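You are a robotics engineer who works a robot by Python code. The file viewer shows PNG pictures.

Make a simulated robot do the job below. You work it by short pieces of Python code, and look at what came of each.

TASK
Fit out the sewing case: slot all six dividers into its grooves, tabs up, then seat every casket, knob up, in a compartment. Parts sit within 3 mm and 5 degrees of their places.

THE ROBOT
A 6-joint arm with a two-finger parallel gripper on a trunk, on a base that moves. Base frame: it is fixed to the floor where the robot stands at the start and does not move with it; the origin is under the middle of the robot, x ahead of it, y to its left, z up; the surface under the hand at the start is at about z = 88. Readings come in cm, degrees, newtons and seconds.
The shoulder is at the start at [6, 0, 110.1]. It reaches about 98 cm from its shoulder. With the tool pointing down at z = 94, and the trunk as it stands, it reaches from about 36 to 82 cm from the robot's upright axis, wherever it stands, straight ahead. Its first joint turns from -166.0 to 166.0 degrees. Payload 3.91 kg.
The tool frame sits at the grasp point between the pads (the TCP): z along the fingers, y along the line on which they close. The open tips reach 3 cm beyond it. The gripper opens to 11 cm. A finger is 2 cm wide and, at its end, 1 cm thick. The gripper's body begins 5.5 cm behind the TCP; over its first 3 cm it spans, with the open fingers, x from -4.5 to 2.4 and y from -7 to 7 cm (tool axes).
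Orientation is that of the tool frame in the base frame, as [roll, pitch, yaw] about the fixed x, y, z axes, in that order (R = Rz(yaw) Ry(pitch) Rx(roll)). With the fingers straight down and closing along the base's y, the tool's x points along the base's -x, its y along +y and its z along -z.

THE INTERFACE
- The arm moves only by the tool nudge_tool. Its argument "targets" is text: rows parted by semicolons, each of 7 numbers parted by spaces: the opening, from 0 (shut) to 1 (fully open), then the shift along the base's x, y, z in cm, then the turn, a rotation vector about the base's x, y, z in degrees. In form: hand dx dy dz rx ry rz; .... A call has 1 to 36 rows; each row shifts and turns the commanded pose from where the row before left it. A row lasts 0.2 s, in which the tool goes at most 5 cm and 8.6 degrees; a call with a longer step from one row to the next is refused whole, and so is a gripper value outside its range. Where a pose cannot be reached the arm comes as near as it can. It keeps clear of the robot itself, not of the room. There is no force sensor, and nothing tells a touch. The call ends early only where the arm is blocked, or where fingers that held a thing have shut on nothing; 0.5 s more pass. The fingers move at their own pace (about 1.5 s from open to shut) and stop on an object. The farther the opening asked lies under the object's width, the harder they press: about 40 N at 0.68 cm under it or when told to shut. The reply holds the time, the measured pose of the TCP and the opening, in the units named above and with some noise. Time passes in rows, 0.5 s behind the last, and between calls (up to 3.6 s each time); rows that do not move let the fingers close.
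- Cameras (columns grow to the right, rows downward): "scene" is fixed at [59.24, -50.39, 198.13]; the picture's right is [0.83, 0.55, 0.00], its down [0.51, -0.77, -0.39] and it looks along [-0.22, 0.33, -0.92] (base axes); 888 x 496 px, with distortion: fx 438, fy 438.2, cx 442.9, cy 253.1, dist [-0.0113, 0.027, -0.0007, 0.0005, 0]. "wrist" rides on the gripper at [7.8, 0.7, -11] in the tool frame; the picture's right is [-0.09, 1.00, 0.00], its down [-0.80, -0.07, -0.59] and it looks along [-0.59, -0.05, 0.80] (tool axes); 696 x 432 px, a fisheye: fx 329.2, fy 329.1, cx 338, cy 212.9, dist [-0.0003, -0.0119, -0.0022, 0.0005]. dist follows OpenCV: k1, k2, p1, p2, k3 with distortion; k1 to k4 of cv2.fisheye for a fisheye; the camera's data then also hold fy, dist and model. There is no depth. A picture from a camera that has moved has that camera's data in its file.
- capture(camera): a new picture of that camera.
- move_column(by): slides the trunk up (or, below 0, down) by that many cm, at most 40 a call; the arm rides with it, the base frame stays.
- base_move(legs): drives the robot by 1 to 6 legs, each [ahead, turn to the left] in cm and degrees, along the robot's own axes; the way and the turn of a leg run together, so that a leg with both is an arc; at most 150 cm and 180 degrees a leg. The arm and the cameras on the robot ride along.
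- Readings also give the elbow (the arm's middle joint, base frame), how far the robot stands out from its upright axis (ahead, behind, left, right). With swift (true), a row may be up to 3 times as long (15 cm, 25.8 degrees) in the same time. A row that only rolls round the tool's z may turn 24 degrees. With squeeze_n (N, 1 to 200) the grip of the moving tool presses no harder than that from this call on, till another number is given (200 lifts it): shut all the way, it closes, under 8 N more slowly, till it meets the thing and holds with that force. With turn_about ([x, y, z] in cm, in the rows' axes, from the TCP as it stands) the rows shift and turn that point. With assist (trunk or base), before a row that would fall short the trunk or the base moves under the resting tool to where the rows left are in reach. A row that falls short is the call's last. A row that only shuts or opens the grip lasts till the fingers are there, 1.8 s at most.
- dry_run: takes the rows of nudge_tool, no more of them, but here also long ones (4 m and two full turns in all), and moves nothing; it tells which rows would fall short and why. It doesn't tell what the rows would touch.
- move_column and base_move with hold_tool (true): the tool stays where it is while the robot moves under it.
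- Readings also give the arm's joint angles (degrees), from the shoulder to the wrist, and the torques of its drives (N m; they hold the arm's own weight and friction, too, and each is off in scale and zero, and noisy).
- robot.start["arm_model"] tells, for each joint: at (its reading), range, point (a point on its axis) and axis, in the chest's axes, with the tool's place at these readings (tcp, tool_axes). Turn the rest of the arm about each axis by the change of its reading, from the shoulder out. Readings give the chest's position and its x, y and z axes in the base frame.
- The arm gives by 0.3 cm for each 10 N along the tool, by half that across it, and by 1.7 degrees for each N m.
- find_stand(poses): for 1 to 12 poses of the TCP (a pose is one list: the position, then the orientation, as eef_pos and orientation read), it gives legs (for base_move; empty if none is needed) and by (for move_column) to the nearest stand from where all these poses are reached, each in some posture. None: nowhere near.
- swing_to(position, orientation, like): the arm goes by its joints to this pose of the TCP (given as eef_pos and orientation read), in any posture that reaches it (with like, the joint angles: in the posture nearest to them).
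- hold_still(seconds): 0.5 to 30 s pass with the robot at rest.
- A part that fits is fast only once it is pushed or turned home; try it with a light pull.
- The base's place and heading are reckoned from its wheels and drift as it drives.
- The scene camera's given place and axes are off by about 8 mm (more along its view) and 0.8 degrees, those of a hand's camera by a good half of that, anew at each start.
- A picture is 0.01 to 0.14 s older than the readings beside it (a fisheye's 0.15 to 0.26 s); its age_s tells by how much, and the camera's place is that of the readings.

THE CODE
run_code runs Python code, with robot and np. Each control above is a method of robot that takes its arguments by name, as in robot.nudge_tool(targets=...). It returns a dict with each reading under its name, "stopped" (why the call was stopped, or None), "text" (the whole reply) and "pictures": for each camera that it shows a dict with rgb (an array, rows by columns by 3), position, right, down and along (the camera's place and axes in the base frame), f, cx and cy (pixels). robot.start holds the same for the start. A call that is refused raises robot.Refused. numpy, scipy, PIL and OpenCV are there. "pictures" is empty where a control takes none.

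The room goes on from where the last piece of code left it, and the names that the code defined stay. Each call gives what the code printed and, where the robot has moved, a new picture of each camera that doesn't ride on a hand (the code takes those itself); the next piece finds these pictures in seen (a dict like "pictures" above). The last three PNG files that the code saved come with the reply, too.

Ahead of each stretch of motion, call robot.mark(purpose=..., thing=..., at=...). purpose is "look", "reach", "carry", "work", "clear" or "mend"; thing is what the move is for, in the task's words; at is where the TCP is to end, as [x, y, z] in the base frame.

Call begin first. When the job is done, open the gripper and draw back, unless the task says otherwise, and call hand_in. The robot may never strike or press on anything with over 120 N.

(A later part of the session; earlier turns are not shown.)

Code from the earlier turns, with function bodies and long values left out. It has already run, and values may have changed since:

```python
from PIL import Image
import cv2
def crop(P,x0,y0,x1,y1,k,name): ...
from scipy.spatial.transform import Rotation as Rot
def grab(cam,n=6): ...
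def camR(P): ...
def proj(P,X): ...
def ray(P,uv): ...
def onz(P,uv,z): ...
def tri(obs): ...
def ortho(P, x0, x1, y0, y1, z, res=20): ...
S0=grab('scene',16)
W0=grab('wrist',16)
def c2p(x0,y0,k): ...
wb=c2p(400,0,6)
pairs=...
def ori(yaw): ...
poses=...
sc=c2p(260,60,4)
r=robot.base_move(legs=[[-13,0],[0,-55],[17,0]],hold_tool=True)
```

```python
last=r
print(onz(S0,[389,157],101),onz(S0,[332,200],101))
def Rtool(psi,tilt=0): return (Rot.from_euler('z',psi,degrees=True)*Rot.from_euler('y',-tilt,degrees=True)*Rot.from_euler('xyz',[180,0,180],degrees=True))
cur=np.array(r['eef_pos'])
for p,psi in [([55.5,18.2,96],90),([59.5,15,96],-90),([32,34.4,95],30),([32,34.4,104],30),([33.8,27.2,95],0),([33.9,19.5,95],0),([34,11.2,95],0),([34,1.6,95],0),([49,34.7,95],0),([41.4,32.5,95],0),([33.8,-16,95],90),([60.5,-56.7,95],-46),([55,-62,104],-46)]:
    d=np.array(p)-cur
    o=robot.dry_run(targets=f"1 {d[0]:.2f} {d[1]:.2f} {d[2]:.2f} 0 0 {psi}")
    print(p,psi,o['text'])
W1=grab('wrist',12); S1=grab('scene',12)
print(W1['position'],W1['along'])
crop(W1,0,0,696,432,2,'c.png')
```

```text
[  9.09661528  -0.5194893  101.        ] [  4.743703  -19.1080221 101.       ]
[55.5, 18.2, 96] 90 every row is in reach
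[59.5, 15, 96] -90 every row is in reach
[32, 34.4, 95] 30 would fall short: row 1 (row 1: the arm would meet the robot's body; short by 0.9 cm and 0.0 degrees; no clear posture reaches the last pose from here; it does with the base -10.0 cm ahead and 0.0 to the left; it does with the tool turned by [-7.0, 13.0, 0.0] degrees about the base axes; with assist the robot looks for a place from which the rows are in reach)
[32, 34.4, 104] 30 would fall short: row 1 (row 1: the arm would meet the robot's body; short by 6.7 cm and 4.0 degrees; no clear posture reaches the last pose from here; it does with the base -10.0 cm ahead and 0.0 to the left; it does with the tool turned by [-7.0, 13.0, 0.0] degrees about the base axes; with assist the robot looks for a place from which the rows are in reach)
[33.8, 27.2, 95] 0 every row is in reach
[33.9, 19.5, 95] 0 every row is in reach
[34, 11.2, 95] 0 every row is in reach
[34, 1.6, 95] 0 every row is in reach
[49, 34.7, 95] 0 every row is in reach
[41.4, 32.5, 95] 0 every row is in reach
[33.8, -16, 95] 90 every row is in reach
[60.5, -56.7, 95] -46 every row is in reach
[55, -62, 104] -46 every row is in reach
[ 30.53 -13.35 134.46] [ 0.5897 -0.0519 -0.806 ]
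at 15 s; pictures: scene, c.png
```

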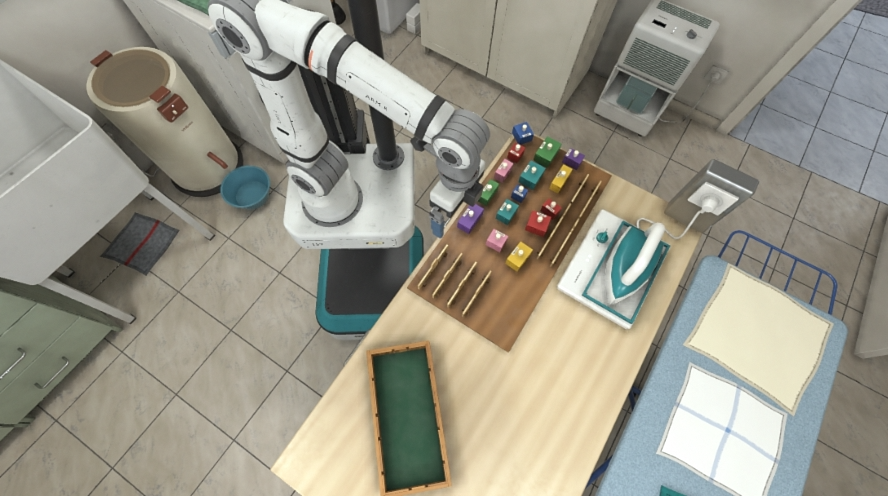

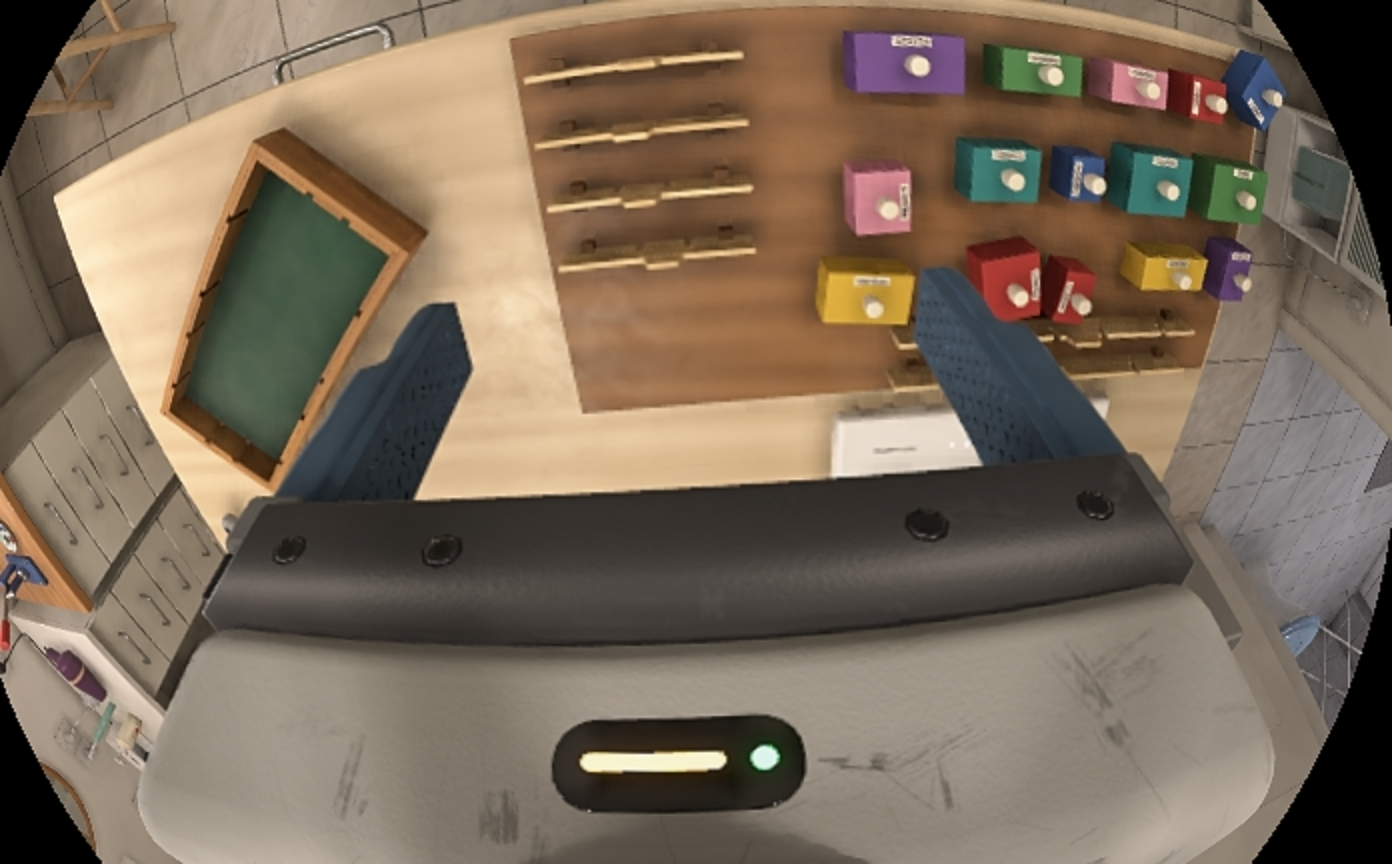

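```python
r=robot.base_move(legs=[[-1.5,14]],hold_tool=True)
print(r['text'])
cur=np.array(r['eef_pos'])
for p,psi in [([55.5,18.2,96],90),([59.5,15,96],-90),([32,34.4,95],30),([32,34.4,106],30),([34,1.6,95],0),([49,34.7,104],0),([33.6,-16,95],90),([33.6,-16,95],-90),([60.5,-56.7,104],-46),([55,-62,104],-46)]:
    d=np.array(p)-cur
    o=robot.dry_run(targets=f"1 {d[0]:.2f} {d[1]:.2f} {d[2]:.2f} 0 0 {psi}")
    print(p,psi,o['text'])
W2=grab('wrist',12); S2=grab('scene',12)
print(W2['position'],W2['along'])
# nominal mount
for W_,rr in ((W0,robot.start),(W1,last),(W2,r)):
    Rt=Rot.from_euler('xyz',rr['orientation'],degrees=True).as_matrix()
    print((Rt.T@(W_['position']-np.array(rr['eef_pos']))).round(3),(Rt.T@camR(W_)).round(4).T.tolist())
r2=r
```

```text
time: 18.1
eef_pos: [38.42, -14.49, 123.34]
orientation: [-179.9, -0.2, 179.4]
width: 11.0
joint angles: [-42.8, -5.5, 0.0, 111.2, 0.0, 74.5, 2.3]
joint torques: [0.27, -8.4, -0.32, -7.4, 0.04, 0.0, 0.02]
elbow: [1.77, -15.46, 150.2]
trunk travel left (down, up): [-52.6, 8.4]
robot x, y, heading: [-2.69, -11.74, -41.3]
stands out: [38.3, 26.0, 30.8, 26.3]
chest position: [-2.75, -11.51, 110.22]
chest axes: [[0.7524, -0.6587, 0.0003], [0.6587, 0.7524, 0.0001], [-0.0003, 0.0001, 1.0]]
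[55.5, 18.2, 96] 90 every row is in reach
[59.5, 15, 96] -90 every row is in reach
[32, 34.4, 95] 30 every row is in reach
[32, 34.4, 106] 30 every row is in reach
[34, 1.6, 95] 0 every row is in reach
[49, 34.7, 104] 0 every row is in reach
[33.6, -16, 95] 90 every row is in reach
[33.6, -16, 95] -90 every row is in reach
[60.5, -56.7, 104] -46 every row is in reach
[55, -62, 104] -46 every row is in reach
[ 30.43 -13.58 134.57] [ 0.5872 -0.0605 -0.8071]
[  7.88   0.68 -11.09] [[-0.0887, 0.9961, 0.0013], [-0.8008, -0.0705, -0.5947], [-0.5923, -0.0538, 0.8039]]
[  7.85    0.736 -11.159] [[-0.0867, 0.9962, -0.001], [-0.7998, -0.0702, -0.5962], [-0.594, -0.0509, 0.8028]]
[  8.038   0.807 -11.203] [[-0.0908, 0.9959, -0.0012], [-0.8018, -0.0738, -0.5931], [-0.5907, -0.0529, 0.8052]]
at 18 s; pictures: scene
```

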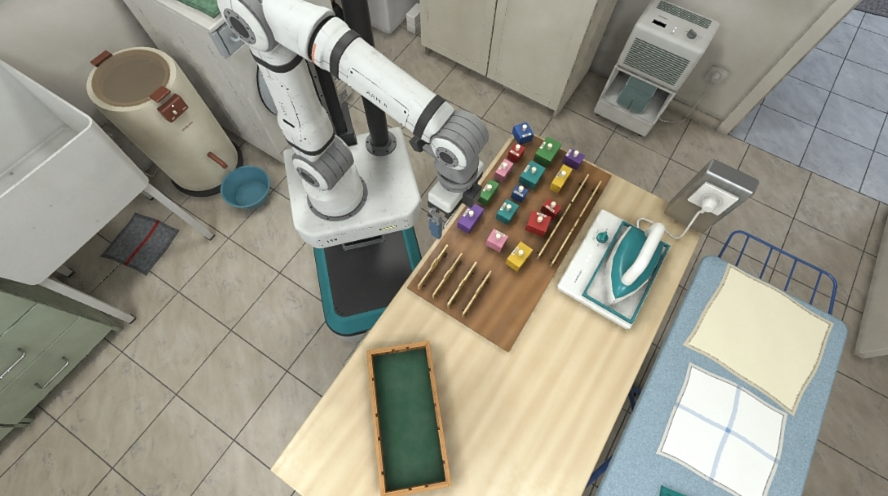

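```python
Mp=np.array([7.84,0.70,-11.04]); MR=Rtool(0).as_matrix().T@camR(W0)
def toolpose(P):
    R=camR(P)@MR.T; return P['position']-R@Mp, R
def psi_of(R): return np.degrees(np.arctan2(-R[1,0],-R[0,0]))
def tilt_of(R): return np.degrees(R[:2,2])
p_,R_=toolpose(W2); print(p_,psi_of(R_),tilt_of(R_))
st={'p':p_.copy(),'psi':float(psi_of(R_)),'g':1.0}
views={'W2':W2}; log=[]
def send(pts,**kw):
    # pts: rows of absolute (g,x,y,z,psi)
    rows=[]; p=st['p'].copy(); ps=st['psi']
    for g,x,y,z,a in pts:
        d=np.round(np.array([x,y,z])-p,3); da=round(a-ps,3)
        rows.append(f"{min(max(g,0),1):.4f} {d[0]:.3f} {d[1]:.3f} {d[2]:.3f} 0 0 {da:.3f}"); p=p+d; ps+=da
    r=robot.nudge_tool(targets='; '.join(rows),**kw)
    st.update(p=p,psi=ps,g=pts[-1][0]); st['r']=r
    P=robot.capture(camera='wrist')['pictures']['wrist']; tp,tR=toolpose(P)
    log.append((p.copy(),ps,r,tp,tR))
    print(f"t={r['time']} n={len(rows)} cmd",p.round(2),round(ps,2),'| eef',r['eef_pos'],r['orientation'],'| cam',tp.round(2),round(psi_of(tR),2),tilt_of(tR).round(2),'| w',r['width'],'stop',r['stopped'],'tq',r['joint torques'])
    return r
def line(p,psi=None,g=None,v=4.5,va=8.0,nmin=2):
    psi=st['psi'] if psi is None else psi; g=st['g'] if g is None else g
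    p=np.array(p,float); L=np.linalg.norm(p-st['p']); A=abs(psi-st['psi'])
    m=max(L/v,A/va); n=max(nmin,int(np.ceil(m+1)))
    w=np.ones(n); 
    if n>=3: w[0]=w[-1]=.5
    s=np.cumsum(w)/w.sum()
    return [(g,*(st['p']+(p-st['p'])*t),st['psi']+(psi-st['psi'])*t) for t in s]
def snap(name,n=8):
    P=grab('wrist',n); P['cmd']=(st['p'].copy(),st['psi']); P['g']=st['g']; P['reading']=st.get('r'); views[name]=P; return P
robot.mark(purpose='reach',thing='long divider',at=[55.5,18.2,96])
r=send(line([45,0,114],40,0.25)); print(r['text'], r['pictures'].keys())
P=snap('A1'); crop(P,0,0,696,260,2,'a.png')
r=send(line([51.5,12.5,106.5],75))
P=snap('A2'); crop(P,0,0,696,260,2,'b.png')
```

```text
[ 38.20152099 -14.367598   123.48756566] -0.7219458399888682 [-0.30579008  0.05775589]
t=20.0 n=7 cmd [ 45.   0. 114.] 40.0 | eef [45.05, -0.1, 113.84] [-179.8, -0.4, -139.8] | cam [ 4.5060e+01 -6.0000e-02  1.1381e+02] 40.22 [-0.14 -0.36] | w 2.76 stop None tq [0.11, -15.01, -0.31, -6.79, 0.1, -0.07, 0.02]
time: 20.0
eef_pos: [45.05, -0.1, 113.84]
orientation: [-179.8, -0.4, -139.8]
width: 2.76
joint angles: [-60.9, 11.4, 0.0, 106.9, -0.4, 62.0, -20.3]
joint torques: [0.11, -15.01, -0.31, -6.79, 0.1, -0.07, 0.02]
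elbow: [12.51, -11.66, 148.48]
joints allow a turn about the tool's z of: [190.0, -150.0]
trunk travel left (down, up): [-52.6, 8.4]
robot x, y, heading: [-2.69, -11.73, -41.3]
stands out: [34.3, 26.0, 45.7, 26.3]
chest position: [-2.73, -11.52, 110.22]
chest axes: [[0.7525, -0.6586, 0.0], [0.6586, 0.7525, 0.0002], [-0.0001, -0.0001, 1.0]] dict_keys([])
t=21.8 n=6 cmd [ 51.5  12.5 106.5] 75.0 | eef [51.79, 12.39, 106.21] [179.9, -0.4, -104.9] | cam [ 51.82  12.35 106.16] 75.07 [-0.15 -0.36] | w 2.76 stop None tq [0.23, -22.24, -0.35, -6.51, 0.09, -0.09, 0.04]
at 22 s; pictures: scene, a.png, b.png
```

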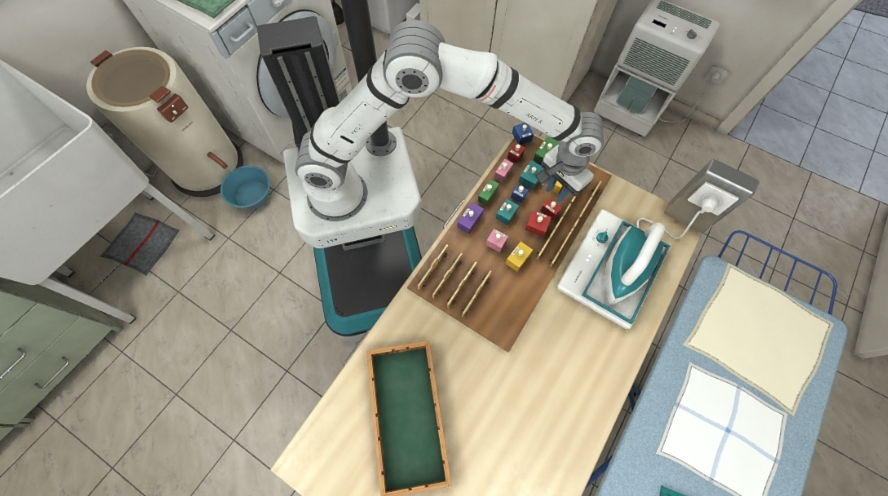

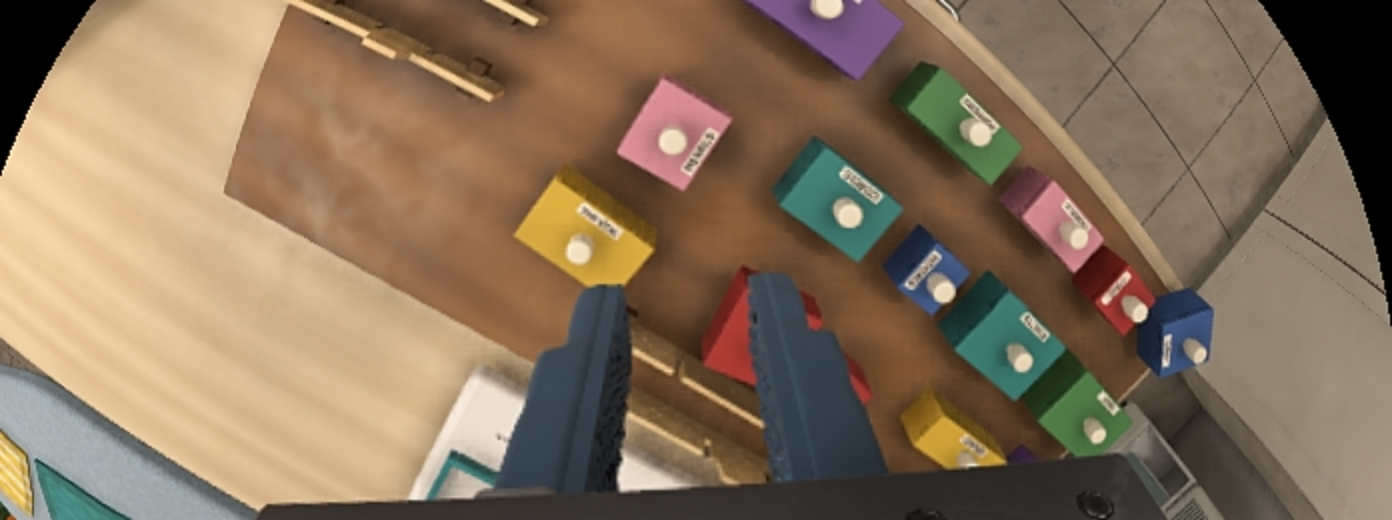

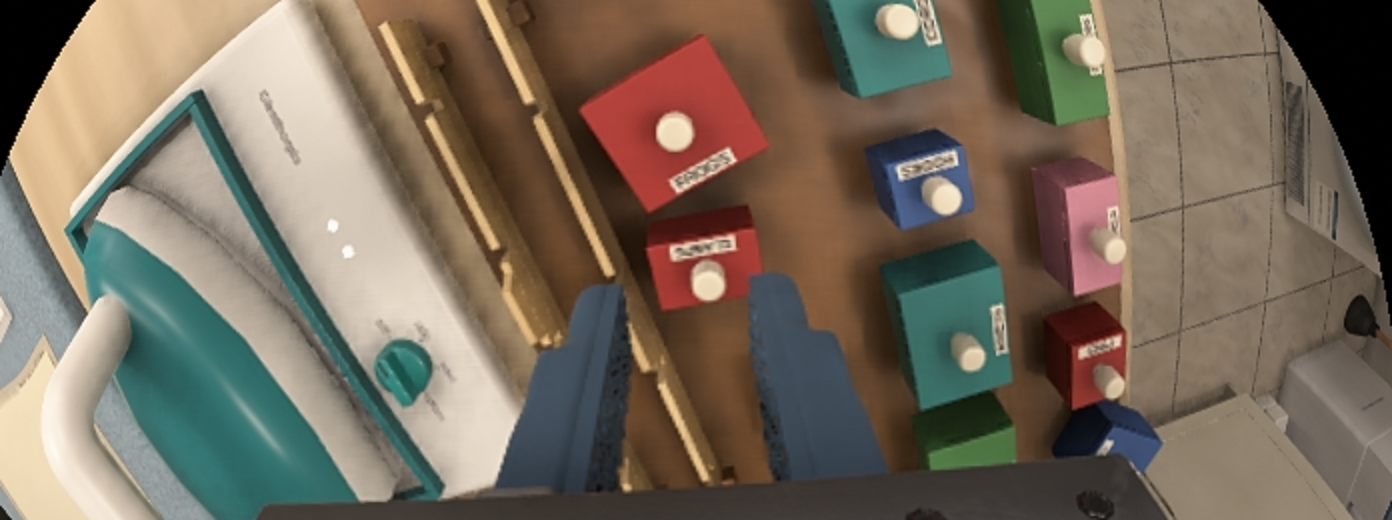

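```python
from scipy.optimize import least_squares
np.set_printoptions(suppress=True,linewidth=170)
h=c2p(0,0,2)
obs=[]
for k,(a,b) in pairs.items(): obs+= [(k,'S',a),(k,'W0',b)]
for k,uv in dict(pink2=(672,141),yellow1=(578,252),teal2=(850,215),green1=(980,133),pink1=(1077,238),red1=(1139,312),blue1=(1200,354),blue2=(943,291),teal3=(1022,362),green2=(1096,435),matB=(224,191)).items(): obs.append((k,'A1',h(*uv)))
for k,uv in dict(red2=(675,132),red3=(709,285),teal2=(902,22),green1=(1091,51),blue2=(947,200),pink1=(1113,251),teal3=(972,359),red1=(1114,388)).items(): obs.append((k,'A2',h(*uv)))
views['W0']=W0; views['W1']=W1; views['S']=S2
def pert(P,d):
    Q=dict(P); R=camR(P)
    Q['position']=P['position']+R@d[:3]; R=R@Rot.from_rotvec(np.radians(d[3:])).as_matrix()
    Q['right'],Q['down'],Q['along']=R.T; return Q
names=list(pairs); X0=np.array([tri([(S0,a),(W0,b)])[0] for a,b in pairs.values()])
kn=[i for i,n in enumerate(names) if n[:2] not in('in','gL','gR','gT','ma')]; rim=[i for i,n in enumerate(names) if n[:2] in('in','gL','gR','gT')]
def cams(x):
    return {'S':pert(S2,x[6:12]),'W0':pert(W0,x[:6]+x[12:18]),'A1':pert(views['A1'],x[:6]+x[18:24]),'A2':pert(views['A2'],x[:6]+x[24:30])}
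def res(x):
    C=cams(x); X=x[30:].reshape(-1,3); o=[]
    for k,v,uv in obs: o+=list((proj(C[v],X[names.index(k)])-uv)/.4)
    o+=list(x[:30]/np.array([.3]*3+[.3]*3+[1]*3+[1]*3+[.6]*3+[.5]*3+([.05]*3+[.1]*3)*2))
    o+=list((X[rim,2]-X[rim,2].mean())/.02)
    return np.array(o)
sol=least_squares(res,np.r_[np.zeros(30),X0.ravel()]); x=sol.x
print(sol.cost,x[:30].reshape(-1,6).round(2))
XP=dict(zip(names,x[30:].reshape(-1,3)))
for k in XP: print(k,XP[k].round(2))
C=cams(x); xc=x.copy()
crop(views['A2'],170,0,400,250,5,'a.png')
crop(W2,430,130,620,210,8,'b.png')
```

```text
19.34733849800791 [[-0.04  0.32  0.24 -0.07 -0.38 -0.02]
 [-0.09  0.02 -0.05 -0.14  0.23 -0.63]
 [-0.19  0.2   0.21 -0.03 -0.07 -0.14]
 [-0.01 -0.    0.   -0.   -0.07  0.02]
 [ 0.01  0.01  0.   -0.    0.03 -0.02]]
inA [ 35.63 -44.29  93.26]
inB [ 44.83 -35.47  93.26]
inC [ 64.93 -56.68  93.26]
inD [ 55.57 -65.43  93.26]
gL1 [ 39.22 -48.59  93.26]
gL2 [ 44.7  -54.31  93.26]
gL3 [ 48.12 -57.88  93.26]
gL4 [ 52.87 -62.87  93.26]
gR1 [ 48.9  -39.39  93.26]
gR2 [ 54.33 -45.11  93.26]
gR3 [ 57.82 -48.79  93.26]
gR4 [ 62.55 -53.82  93.26]
gT1 [ 39.15 -40.58  93.26]
gT2 [ 41.6  -38.18  93.26]
purple1 [34.84  0.56 94.06]
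green1 [34.66 10.15 94.17]
pink1 [34.54 18.88 94.06]
red1 [34.35 26.41 94.02]
blue1 [32.43 33.48 94.19]
pink2 [44.38 -1.27 94.33]
teal2 [42.23  7.8  94.28]
blue2 [42.13 14.72 94.24]
teal3 [42.05 22.16 94.18]
green2 [41.89 31.83 94.11]
yellow1 [51.69 -1.91 94.17]
red2 [50.97  9.33 94.4 ]
red3 [51.8  15.32 94.29]
yellow2 [49.48 25.72 94.15]
purple2 [49.34 34.   94.1 ]
matA [ 31.73 -24.98  89.39]
matB [ 62.21 -24.47  89.13]
at 22 s; pictures: a.png, b.png
```

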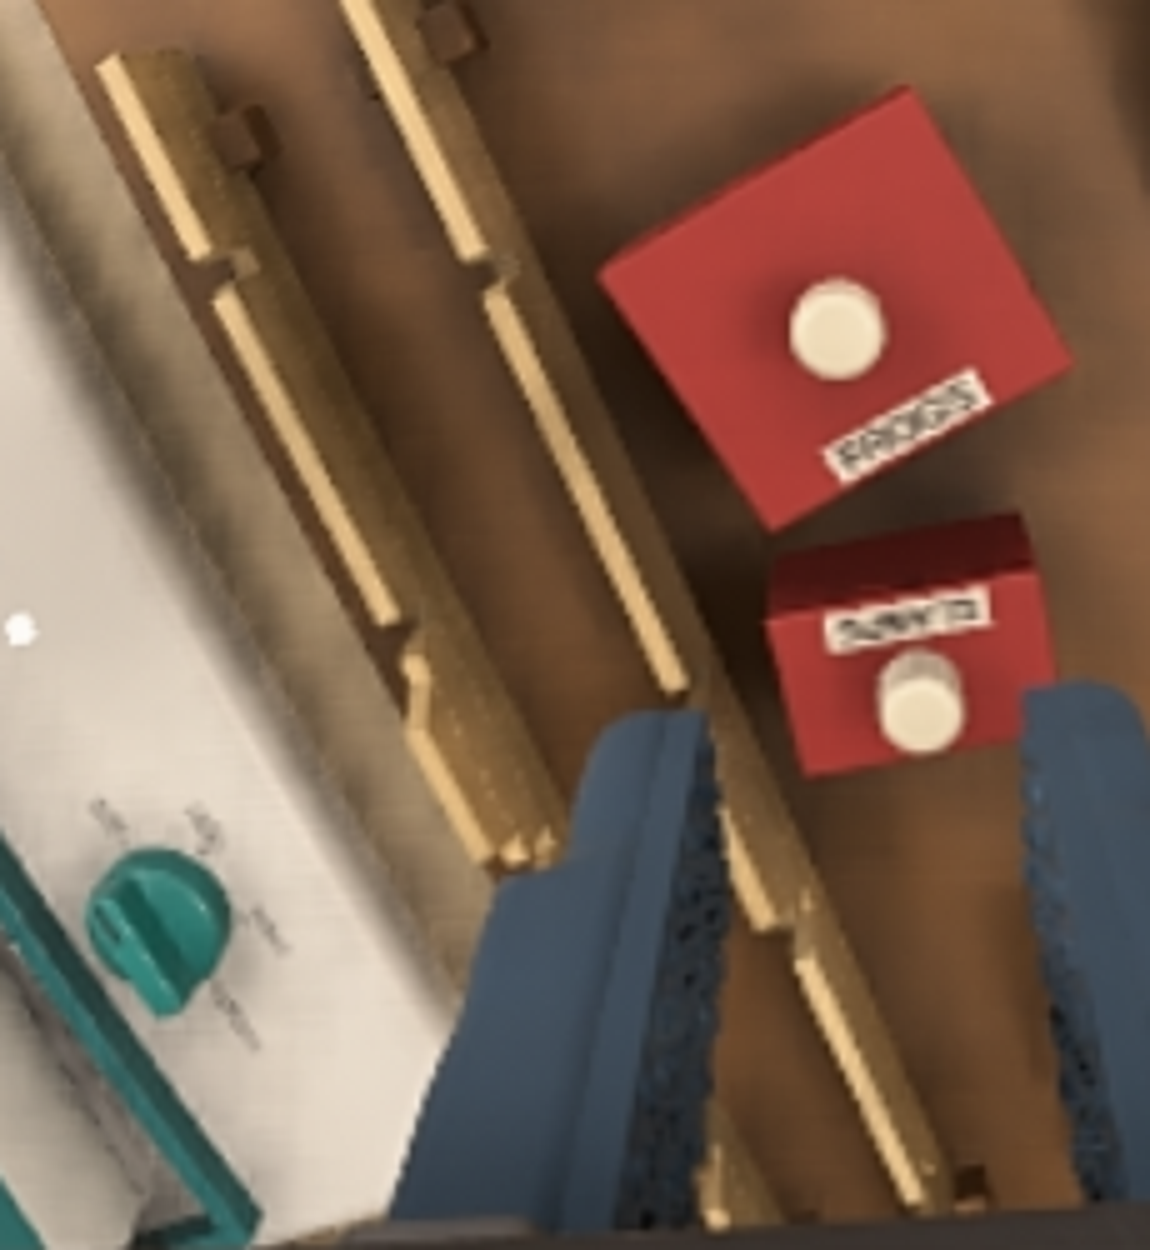

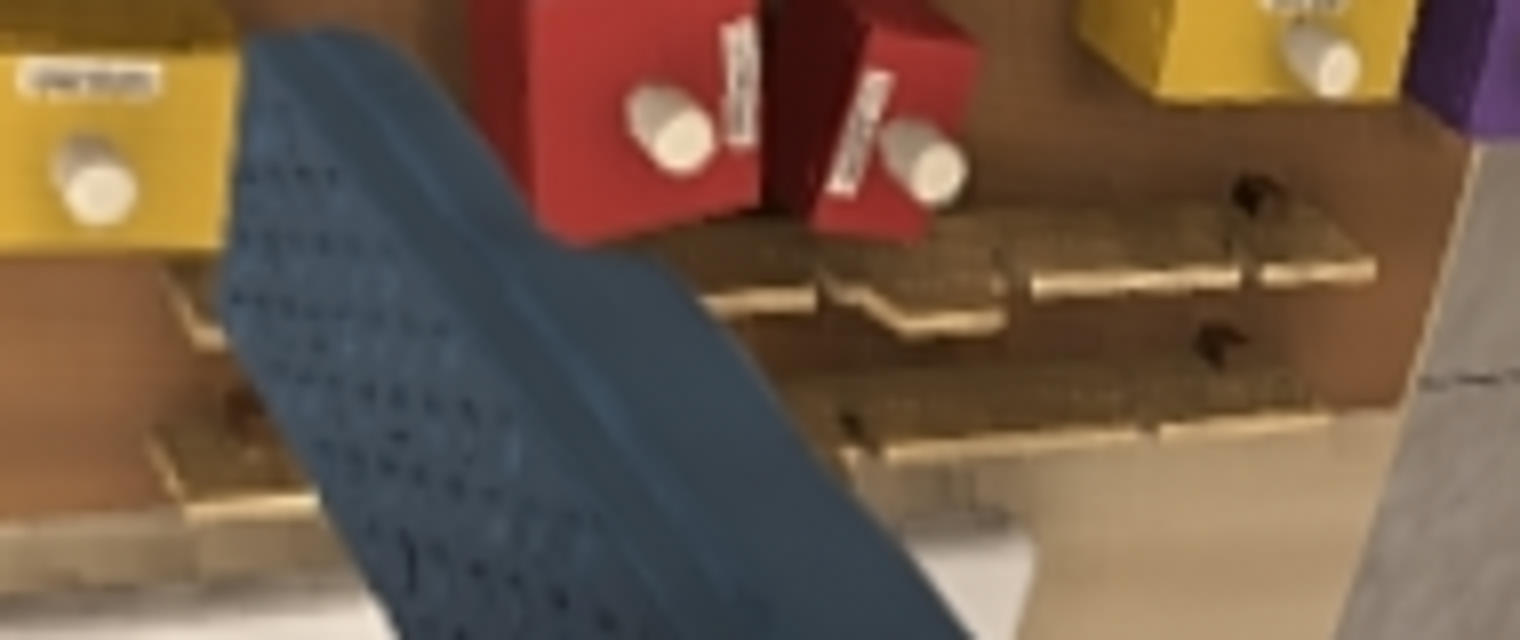

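```python
a2=c2p(170,0,5); w2=c2p(430,130,8)
C['W2']=pert(W2,xc[:6])
for n,a,b in [('slot2 lo',a2(678,690),w2(814,298)),('tab far',a2(765,928),w2(1003,320)),('slot3 hi',a2(803,957),w2(1033,286)),('slot4 lo',a2(915,1203),w2(1238,275)),('L2 end',a2(108,60),w2(189,512))]:
    print(n,tri([(C['A2'],a),(C['W2'],b)]))
print(onz(C['A2'],[a2(473,255),a2(496,287),a2(202,255),a2(224,293),a2(390,622),a2(412,655)],91.7))
print(onz(C['W2'],[w2(905,327),w2(1003,320)],93.4))
```

```text
slot2 lo (array([55.28994784, 14.31706117, 93.02223698]), [array([3. , 1.4]), array([-1.2,  1. ])])
tab far (array([55.37363493, 18.5032731 , 94.01454835]), [array([3.2, 2.3]), array([-1.7,  0.8])])
slot3 hi (array([55.26765762, 19.97256926, 92.86767647]), [array([3.3, 2.6]), array([-1.9,  0.8])])
slot4 lo (array([55.62764759, 26.96667972, 91.81564256]), [array([1.8, 2.7]), array([-1.7,  0. ])])
L2 end (array([59.30042969,  1.12432576, 93.01128521]), [array([ 1.4, -0.1]), array([-0.2,  0.6])])
[[55.91800005  6.52874601 91.7       ]
 [55.79610642  7.15152772 91.7       ]
 [59.93350901  4.56852655 91.7       ]
 [59.8798217   5.31149758 91.7       ]
 [59.86399809 11.61275404 91.7       ]
 [59.78237011 12.30457464 91.7       ]]
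[[55.66849664 16.73953997 93.4       ]
 [55.60750954 19.31975677 93.4       ]]
at 22 s; pictures: none, as the robot has not moved
```

```python
print(views['A2']['position_all'],views['A2']['along_all'])
P=grab('wrist',8); print(P['position_all'],P['along_all'])
g1=views['A2']['rgbf'].mean(2)[:130,150:560]; g2=P['rgbf'].mean(2)[:130,150:560]
print(cv2.phaseCorrelate(g1.astype(np.float64),g2.astype(np.float64)), np.abs(g1-g2).mean())
for k,v,uv in obs:
    if v in('A1','A2') or names.index(k) in kn: print(k,v,(proj(C[v],XP[k])-uv).round(1),end='; ')
print()
for k,uv in dict(yellow1=w2(102,194),red2=w2(686,146),red3=w2(941,176),yellow2=w2(1336,71)).items(): print(k,(proj(C['W2'],XP[k])-uv).round(1))
```

```text
[[ 49.15   5.02 117.25]
 [ 49.15   5.02 117.25]
 [ 49.15   5.02 117.25]
 [ 49.15   5.02 117.25]
 [ 49.15   5.02 117.25]
 [ 49.15   5.02 117.25]
 [ 49.15   5.02 117.25]
 [ 49.15   5.02 117.25]] [[ 0.2025  0.5534 -0.808 ]
 [ 0.2025  0.5534 -0.808 ]
 [ 0.2025  0.5534 -0.808 ]
 [ 0.2025  0.5534 -0.808 ]
 [ 0.2025  0.5534 -0.808 ]
 [ 0.2025  0.5534 -0.808 ]
 [ 0.2025  0.5534 -0.808 ]
 [ 0.2025  0.5534 -0.808 ]]
[[ 49.15   5.02 117.25]
 [ 49.15   5.02 117.25]
 [ 49.15   5.02 117.25]
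 [ 49.15   5.02 117.25]
 [ 49.15   5.02 117.25]
 [ 49.15   5.02 117.25]
 [ 49.15   5.02 117.25]
 [ 49.15   5.02 117.25]] [[ 0.2025  0.5534 -0.808 ]
 [ 0.2025  0.5534 -0.808 ]
 [ 0.2025  0.5534 -0.808 ]
 [ 0.2025  0.5534 -0.808 ]
 [ 0.2025  0.5534 -0.808 ]
 [ 0.2025  0.5534 -0.808 ]
 [ 0.2025  0.5534 -0.808 ]
 [ 0.2025  0.5534 -0.808 ]]
((0.004043215456164262, 0.4977820313538217), 0.9993396214611643) 1.4829392
purple1 S [ 0.1 -0.1]; purple1 W0 [-0.1 -0. ]; green1 S [0.1 0.5]; green1 W0 [-0. -0.]; pink1 S [0.7 0.3]; pink1 W0 [ 0.4 -0.1]; red1 S [ 0. -0.]; red1 W0 [ 0.1 -0.1]; blue1 S [-0.4 -0. ]; blue1 W0 [ 0.2 -0.2]; pink2 S [0.1 0.1]; pink2 W0 [0.1 0. ]; teal2 S [-0.1 -0.1]; teal2 W0 [ 0.2 -0.2]; blue2 S [-0.1 -0.1]; blue2 W0 [ 0. -0.]; teal3 S [0. 0.]; teal3 W0 [ 0. -0.]; green2 S [ 0.1 -0.1]; green2 W0 [-0.2  0.2]; yellow1 S [ 0.3 -0.3]; yellow1 W0 [-0.2 -0. ]; red2 S [ 0.  -0.5]; red2 W0 [-0.4  0. ]; red3 S [-0.2 -0. ]; red3 W0 [-0.4  0.1]; yellow2 S [-0.  0.]; yellow2 W0 [ 0. -0.]; purple2 S [0. 0.]; purple2 W0 [ 0. -0.]; pink2 A1 [-0.  -0.1]; yellow1 A1 [ 0.  -0.1]; teal2 A1 [-0.1  0.1]; green1 A1 [-0.3 -0. ]; pink1 A1 [ 0.2 -0.1]; red1 A1 [-0.1  0.1]; blue1 A1 [-0.3  0.2]; blue2 A1 [0.3 0.1]; teal3 A1 [-0.1 -0.1]; green2 A1 [ 0.2 -0.1]; matB A1 [-0.1 -0. ]; red2 A2 [0.  0.1]; red3 A2 [0.1 0.2]; teal2 A2 [-0.1 -0.1]; green1 A2 [0.3 0.2]; blue2 A2 [-0.2 -0.2]; pink1 A2 [-0.1 -0.2]; teal3 A2 [0.  0.1]; red1 A2 [ 0.  -0.1]; 
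yellow1 [-3.2  1.1]
red2 [-3.9  0.2]
red3 [-4.3  0.3]
yellow2 [-3.6 -0.1]
at 22 s; pictures: none, as the robot has not moved
```

```python
def knob_px(Q,X,rad=0.6):
    # centre of the knob's bright top disc, searched near X
    res=25; R=1.6
    im=ortho(Q,X[0]-R,X[0]+R,X[1]-R,X[1]+R,X[2],res).astype(np.float32).min(2)
    n=int(rad*res)+5; yy,xx=np.mgrid[-n:n+1,-n:n+1]; rr=np.hypot(xx,yy)/res
    T=np.clip((rad-rr)*res/2+.5,0,1).astype(np.float32)
    im=(im/255)**3
    m=cv2.matchTemplate(im,T,cv2.TM_CCOEFF); _,_,_,(j,i)=cv2.minMaxLoc(m)
    def sub(a,b,c): 
        d=a-2*b+c; return 0 if d==0 else .5*(a-c)/d
    di=sub(*m[i-1:i+2,j]) if 0<i<m.shape[0]-1 else 0; dj=sub(*m[i,j-1:j+2]) if 0<j<m.shape[1]-1 else 0
    Y=np.array([X[0]+R-(i+di+n+.5)/res,X[1]+R-(j+dj+n+.5)/res,X[2]])
    return proj(Q,Y),Y
for nm,W_ in (('W0',W0),('W1',W1),('W2',W2)):
    Q=pert(W_,xc[:6]); uv=np.array([knob_px(Q,XP[names[i]])[0] for i in kn]); X=np.array([XP[names[i]] for i in kn])
    s_=least_squares(lambda d:np.r_[(proj(pert(W_,xc[:6]+d),X)-uv).ravel()/.3,d/.5],np.zeros(6))
    print(nm,s_.cost,(camR(W_)@s_.x[:3]).round(2),(camR(W_)@s_.x[3:]).round(2))
C['W2']=pert(W2,xc[:6]+s_.x)
for n,a,b in [('slot2 lo',a2(678,690),w2(814,298)),('tab far',a2(765,928),w2(1003,320)),('slot3 hi',a2(803,957),w2(1033,286)),('slot4 lo',a2(915,1203),w2(1238,275)),('L2 end',a2(108,60),w2(189,512))]:
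    print(n,tri([(C['A2'],a),(C['W2'],b)]))
```

```text
W0 5.464569163850293 [ 0.11 -0.08 -0.04] [-0.34 -0.17 -0.03]
W1 6.559871582364157 [ 0.19 -0.   -0.1 ] [-0.37 -0.06  0.34]
W2 12.290915740040935 [ 0.35 -0.37 -0.33] [-0.08 -0.03  0.21]
slot2 lo (array([55.63463388, 14.41933318, 92.26500848]), [array([0.4, 0.2]), array([-0.2,  0.1])])
tab far (array([55.66682367, 18.6153342 , 93.39161105]), [array([0.7, 0.5]), array([-0.4,  0.2])])
slot3 hi (array([55.52879032, 20.05619807, 92.30096606]), [array([1. , 0.8]), array([-0.6,  0.2])])
slot4 lo (array([55.70178881, 26.73539155, 91.69026654]), [array([0.3, 0.5]), array([-0.3,  0. ])])
L2 end (array([59.69969773,  0.9462244 , 92.34287624]), [array([-0.3,  0. ]), array([ 0. , -0.1])])
at 22 s; pictures: none, as the robot has not moved
```

```python
r=send(line([55.3,17.6,100.2],90,nmin=4))
P=snap('A3'); crop(P,0,0,696,260,2,'a.png'); crop(P,240,0,460,250,5,'b.png')
```

```text
t=23.1 n=4 cmd [ 55.3  17.6 100.2] 90.0 | eef [55.29, 17.5, 100.03] [-179.9, -0.4, -89.9] | cam [55.25 17.53 99.84] 90.06 [ 0.02 -0.45] | w 2.76 stop None tq [0.26, -26.2, -0.36, -6.83, 0.05, -0.07, 0.03]
at 23 s; pictures: scene, a.png, b.png
```

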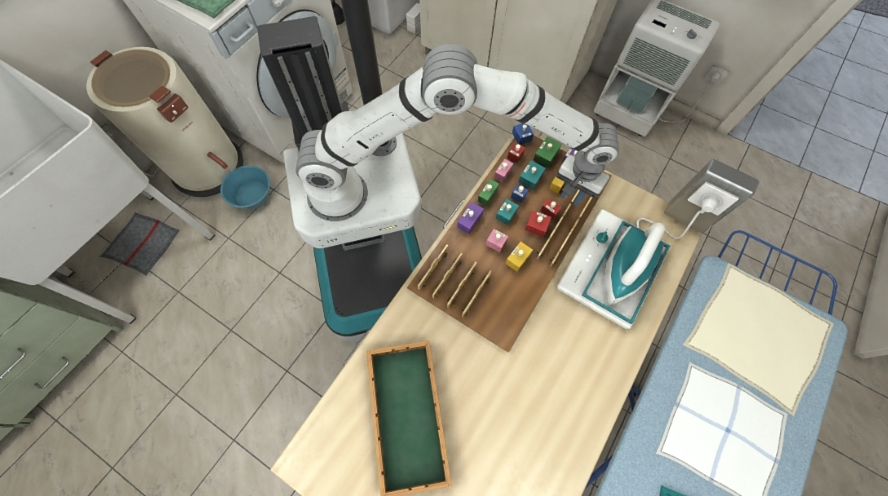

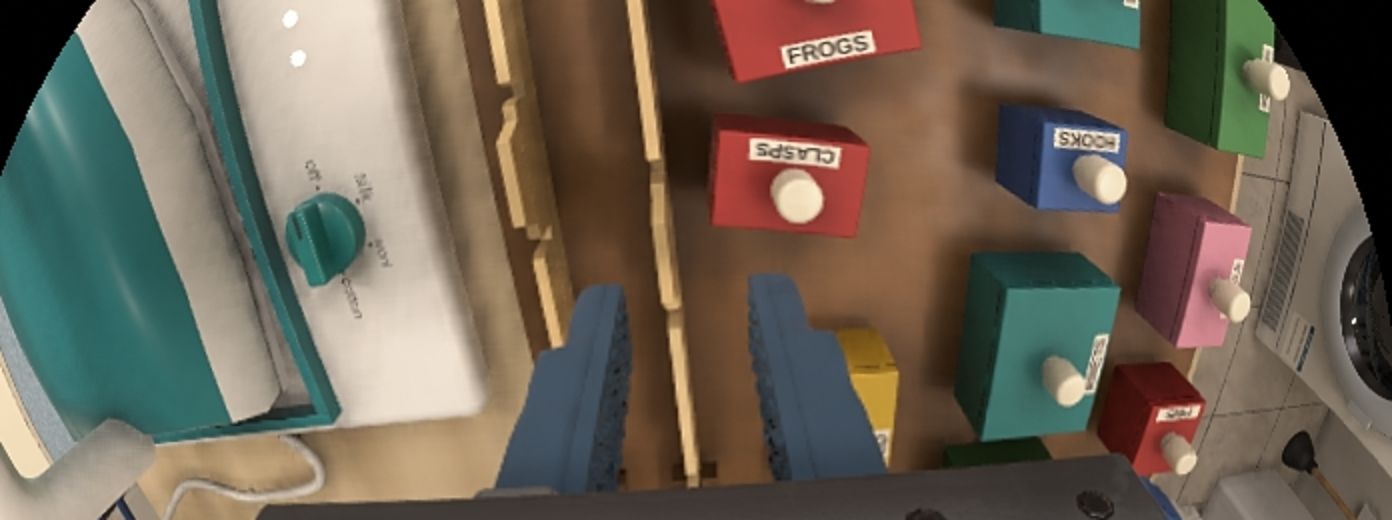

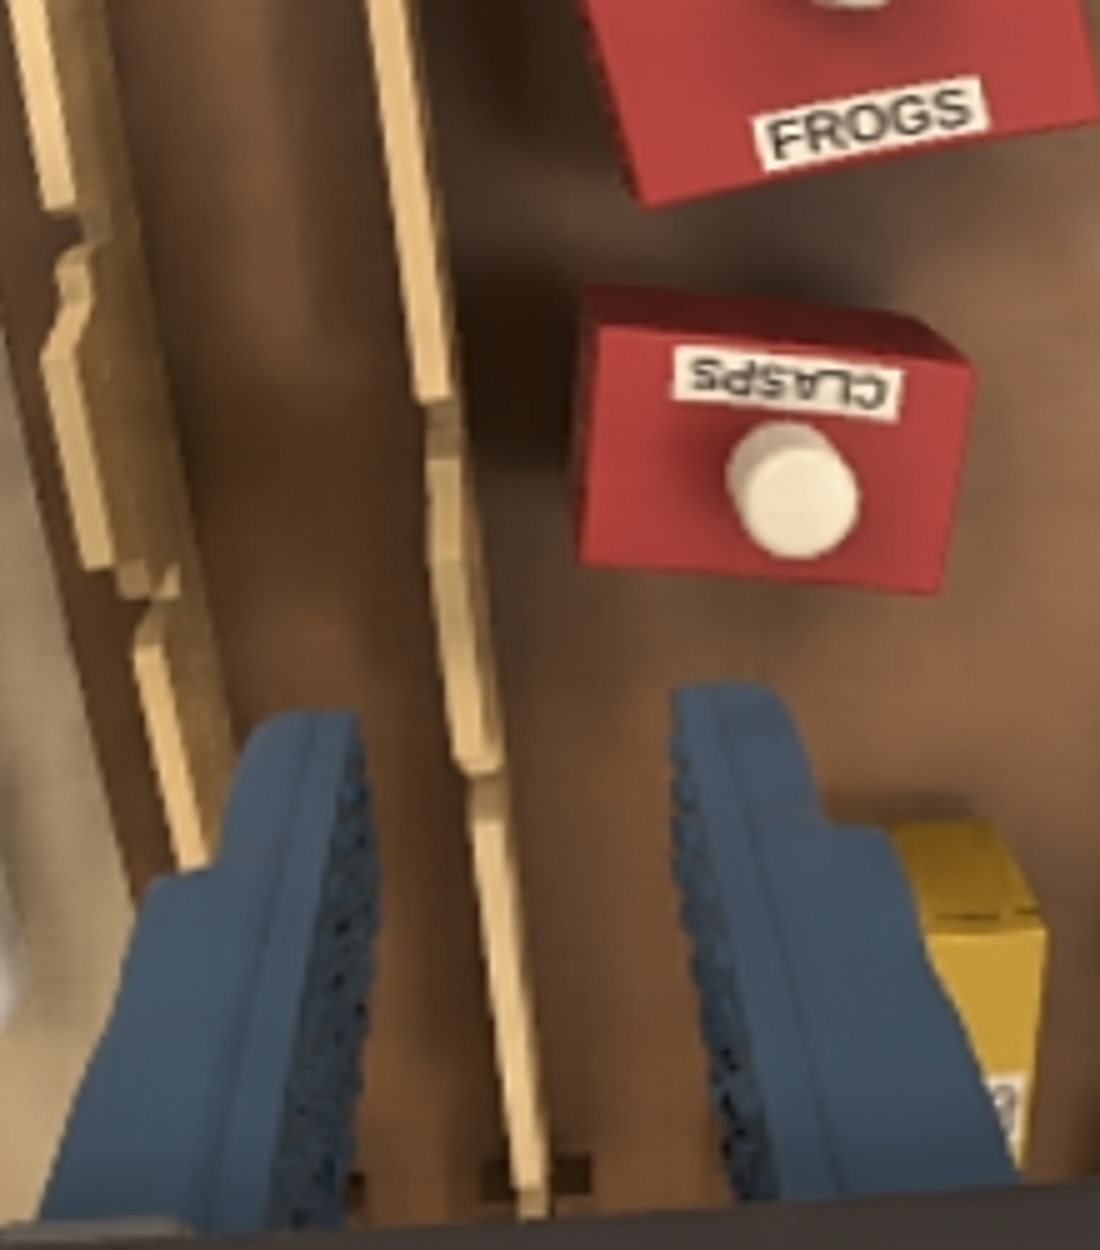

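```python
from scipy.ndimage import map_coordinates, gaussian_filter1d
from scipy.sparse import lil_matrix
CN=[names[i] for i in kn]
corn={'purple1':[(176,92),(502,102),(502,272),(178,269)],'green1':[(622,137),(854,160),(851,281),(616,260)],'pink1':[(948,177),(1109,204),(1103,318),(941,293)],
'red1':[(1187,221),(1287,239),(1276,359),(1175,345)],'blue1':[(1394,161),(1466,266),(1400,381),(1327,283)],'pink2':[(173,512),(343,503),(344,686),(179,696)],
'teal2':[(528,434),(735,440),(724,597),(521,595)],'blue2':[(824,458),(922,462),(908,594),(811,592)],'teal3':[(1013,446),(1187,465),(1162,639),(991,626)],
'green2':[(1254,479),(1411,506),(1384,660),(1229,646)],'yellow1':[(96,810),(354,822),(333,964),(81,961)],'red2':[(551,782),(728,742),(733,936),(566,968)],
'red3':[(813,799),(899,815),(852,962),(769,951)],'yellow2':[(1047,762),(1230,767),(1212,858),(1032,858)],'purple2':[(1305,739),(1364,742),(1334,888),(1269,886)]}
par={}; pri={}
def setp(k,v,s=None,m=None):
    par[k]=np.atleast_1d(np.array(v,float)).copy()
    pri[k]=(par[k].copy() if m is None else np.array(m,float),np.broadcast_to(np.array(1.0 if s is None else s,float),par[k].shape).copy())
for k in CN:
    Q=onz(C['W0'],[wb(*u) for u in corn[k]],92.3)
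    e1=(Q[1]-Q[0]+Q[2]-Q[3])/2; e2=(Q[3]-Q[0]+Q[2]-Q[1])/2
    if np.linalg.norm(e2)>np.linalg.norm(e1): e1,e2=e2,e1
    a=np.degrees(np.arctan2(e1[1],e1[0]))
    setp(k,[*XP[k][:2],a],[1,1,10]); setp(k+'_s',[np.linalg.norm(e1),np.linalg.norm(e2)],1)
    print(k,par[k].round(2),par[k+'_s'].round(2),Q.mean(0).round(2))
setp('cz',[88.9,92.3,94.2,0.6],1)  # mat, lid, knob top, knob radius
# case frame: u along its length (near to far), v to the left
cen=np.mean([XP[k] for k in('inA','inB','inC','inD')],0); e=(XP['inC']-XP['inB']+XP['inD']-XP['inA'])/2
ang=np.degrees(np.arctan2(e[1],e[0])); print(cen,ang)
def Rz(a): a=np.radians(a); return np.array([[np.cos(a),-np.sin(a),0],[np.sin(a),np.cos(a),0],[0,0,1]])
for k in names[:14]: print(k,((XP[k]-cen)@Rz(ang)).round(2))
def show_ortho(Q,x0,x1,y0,y1,z,res,name): Image.fromarray(ortho(Q,x0,x1,y0,y1,z,res)).save(name)
show_ortho(C['W0'],31,53,-26,-7,92.2,50,'a.png'); show_ortho(C['S'],31,53,-26,-7,92.2,50,'b.png')
im=np.hstack([W0['rgb'][125:200,195:250],W0['rgb'][125:200,445:500]]); crop(im,0,0,110,75,12,'c.png')
```

```text
purple1 [34.84  0.56 91.44] [7.41 3.9 ] [34.88  0.65 92.3 ]
green1 [34.66 10.15 91.7 ] [6.37 2.93] [34.71 10.44 92.3 ]
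pink1 [34.54 18.88 91.67] [5.4  2.98] [34.52 19.1  92.3 ]
red1 [34.35 26.41 93.78] [4.06 3.42] [34.43 26.64 92.3 ]
blue1 [ 32.43  33.48 -32.82] [4.9  4.49] [32.53 33.78 92.3 ]
pink2 [44.38 -1.27  3.08] [4.42 3.98] [44.54 -1.1  92.3 ]
teal2 [42.23  7.8  91.53] [5.53 3.93] [42.36  8.05 92.3 ]
blue2 [42.13 14.72  1.69] [3.46 3.02] [42.22 14.9  92.3 ]
teal3 [42.05 22.16 91.51] [6.4  4.93] [42.05 22.52 92.3 ]
green2 [41.89 31.83 91.71] [7.35 4.9 ] [41.86 32.19 92.3 ]
yellow1 [51.69 -1.91 85.75] [6.47 3.93] [51.84 -1.8  92.3 ]
red2 [50.97  9.33 12.46] [5.47 5.01] [51.29  9.72 92.3 ]
red3 [51.8  15.32 -6.58] [4.44 2.92] [52.   15.71 92.3 ]
yellow2 [49.48 25.72 91.58] [7.45 2.91] [49.64 26.15 92.3 ]
purple2 [49.34 34.    2.59] [4.88 3.1 ] [49.37 34.48 92.3 ]
[ 50.23918748 -50.46800341  93.25753601] -46.600722512827986
inA [-14.53  -6.37   0.  ]
inB [-14.61   6.37   0.  ]
inC [14.61  6.41 -0.  ]
inD [14.54 -6.41 -0.  ]
gL1 [-8.93 -6.71  0.  ]
gL2 [-1.02 -6.67  0.01]
gL3 [ 3.93 -6.63  0.  ]
gL4 [10.82 -6.61  0.01]
gR1 [-8.97  6.64  0.  ]
gR2 [-1.08  6.65  0.01]
gR3 [3.99 6.66 0.  ]
gR4 [10.9   6.64  0.01]
gT1 [-14.81  -1.26   0.  ]
gT2 [-14.86   2.16   0.  ]
at 23 s; pictures: a.png, b.png, c.png
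```

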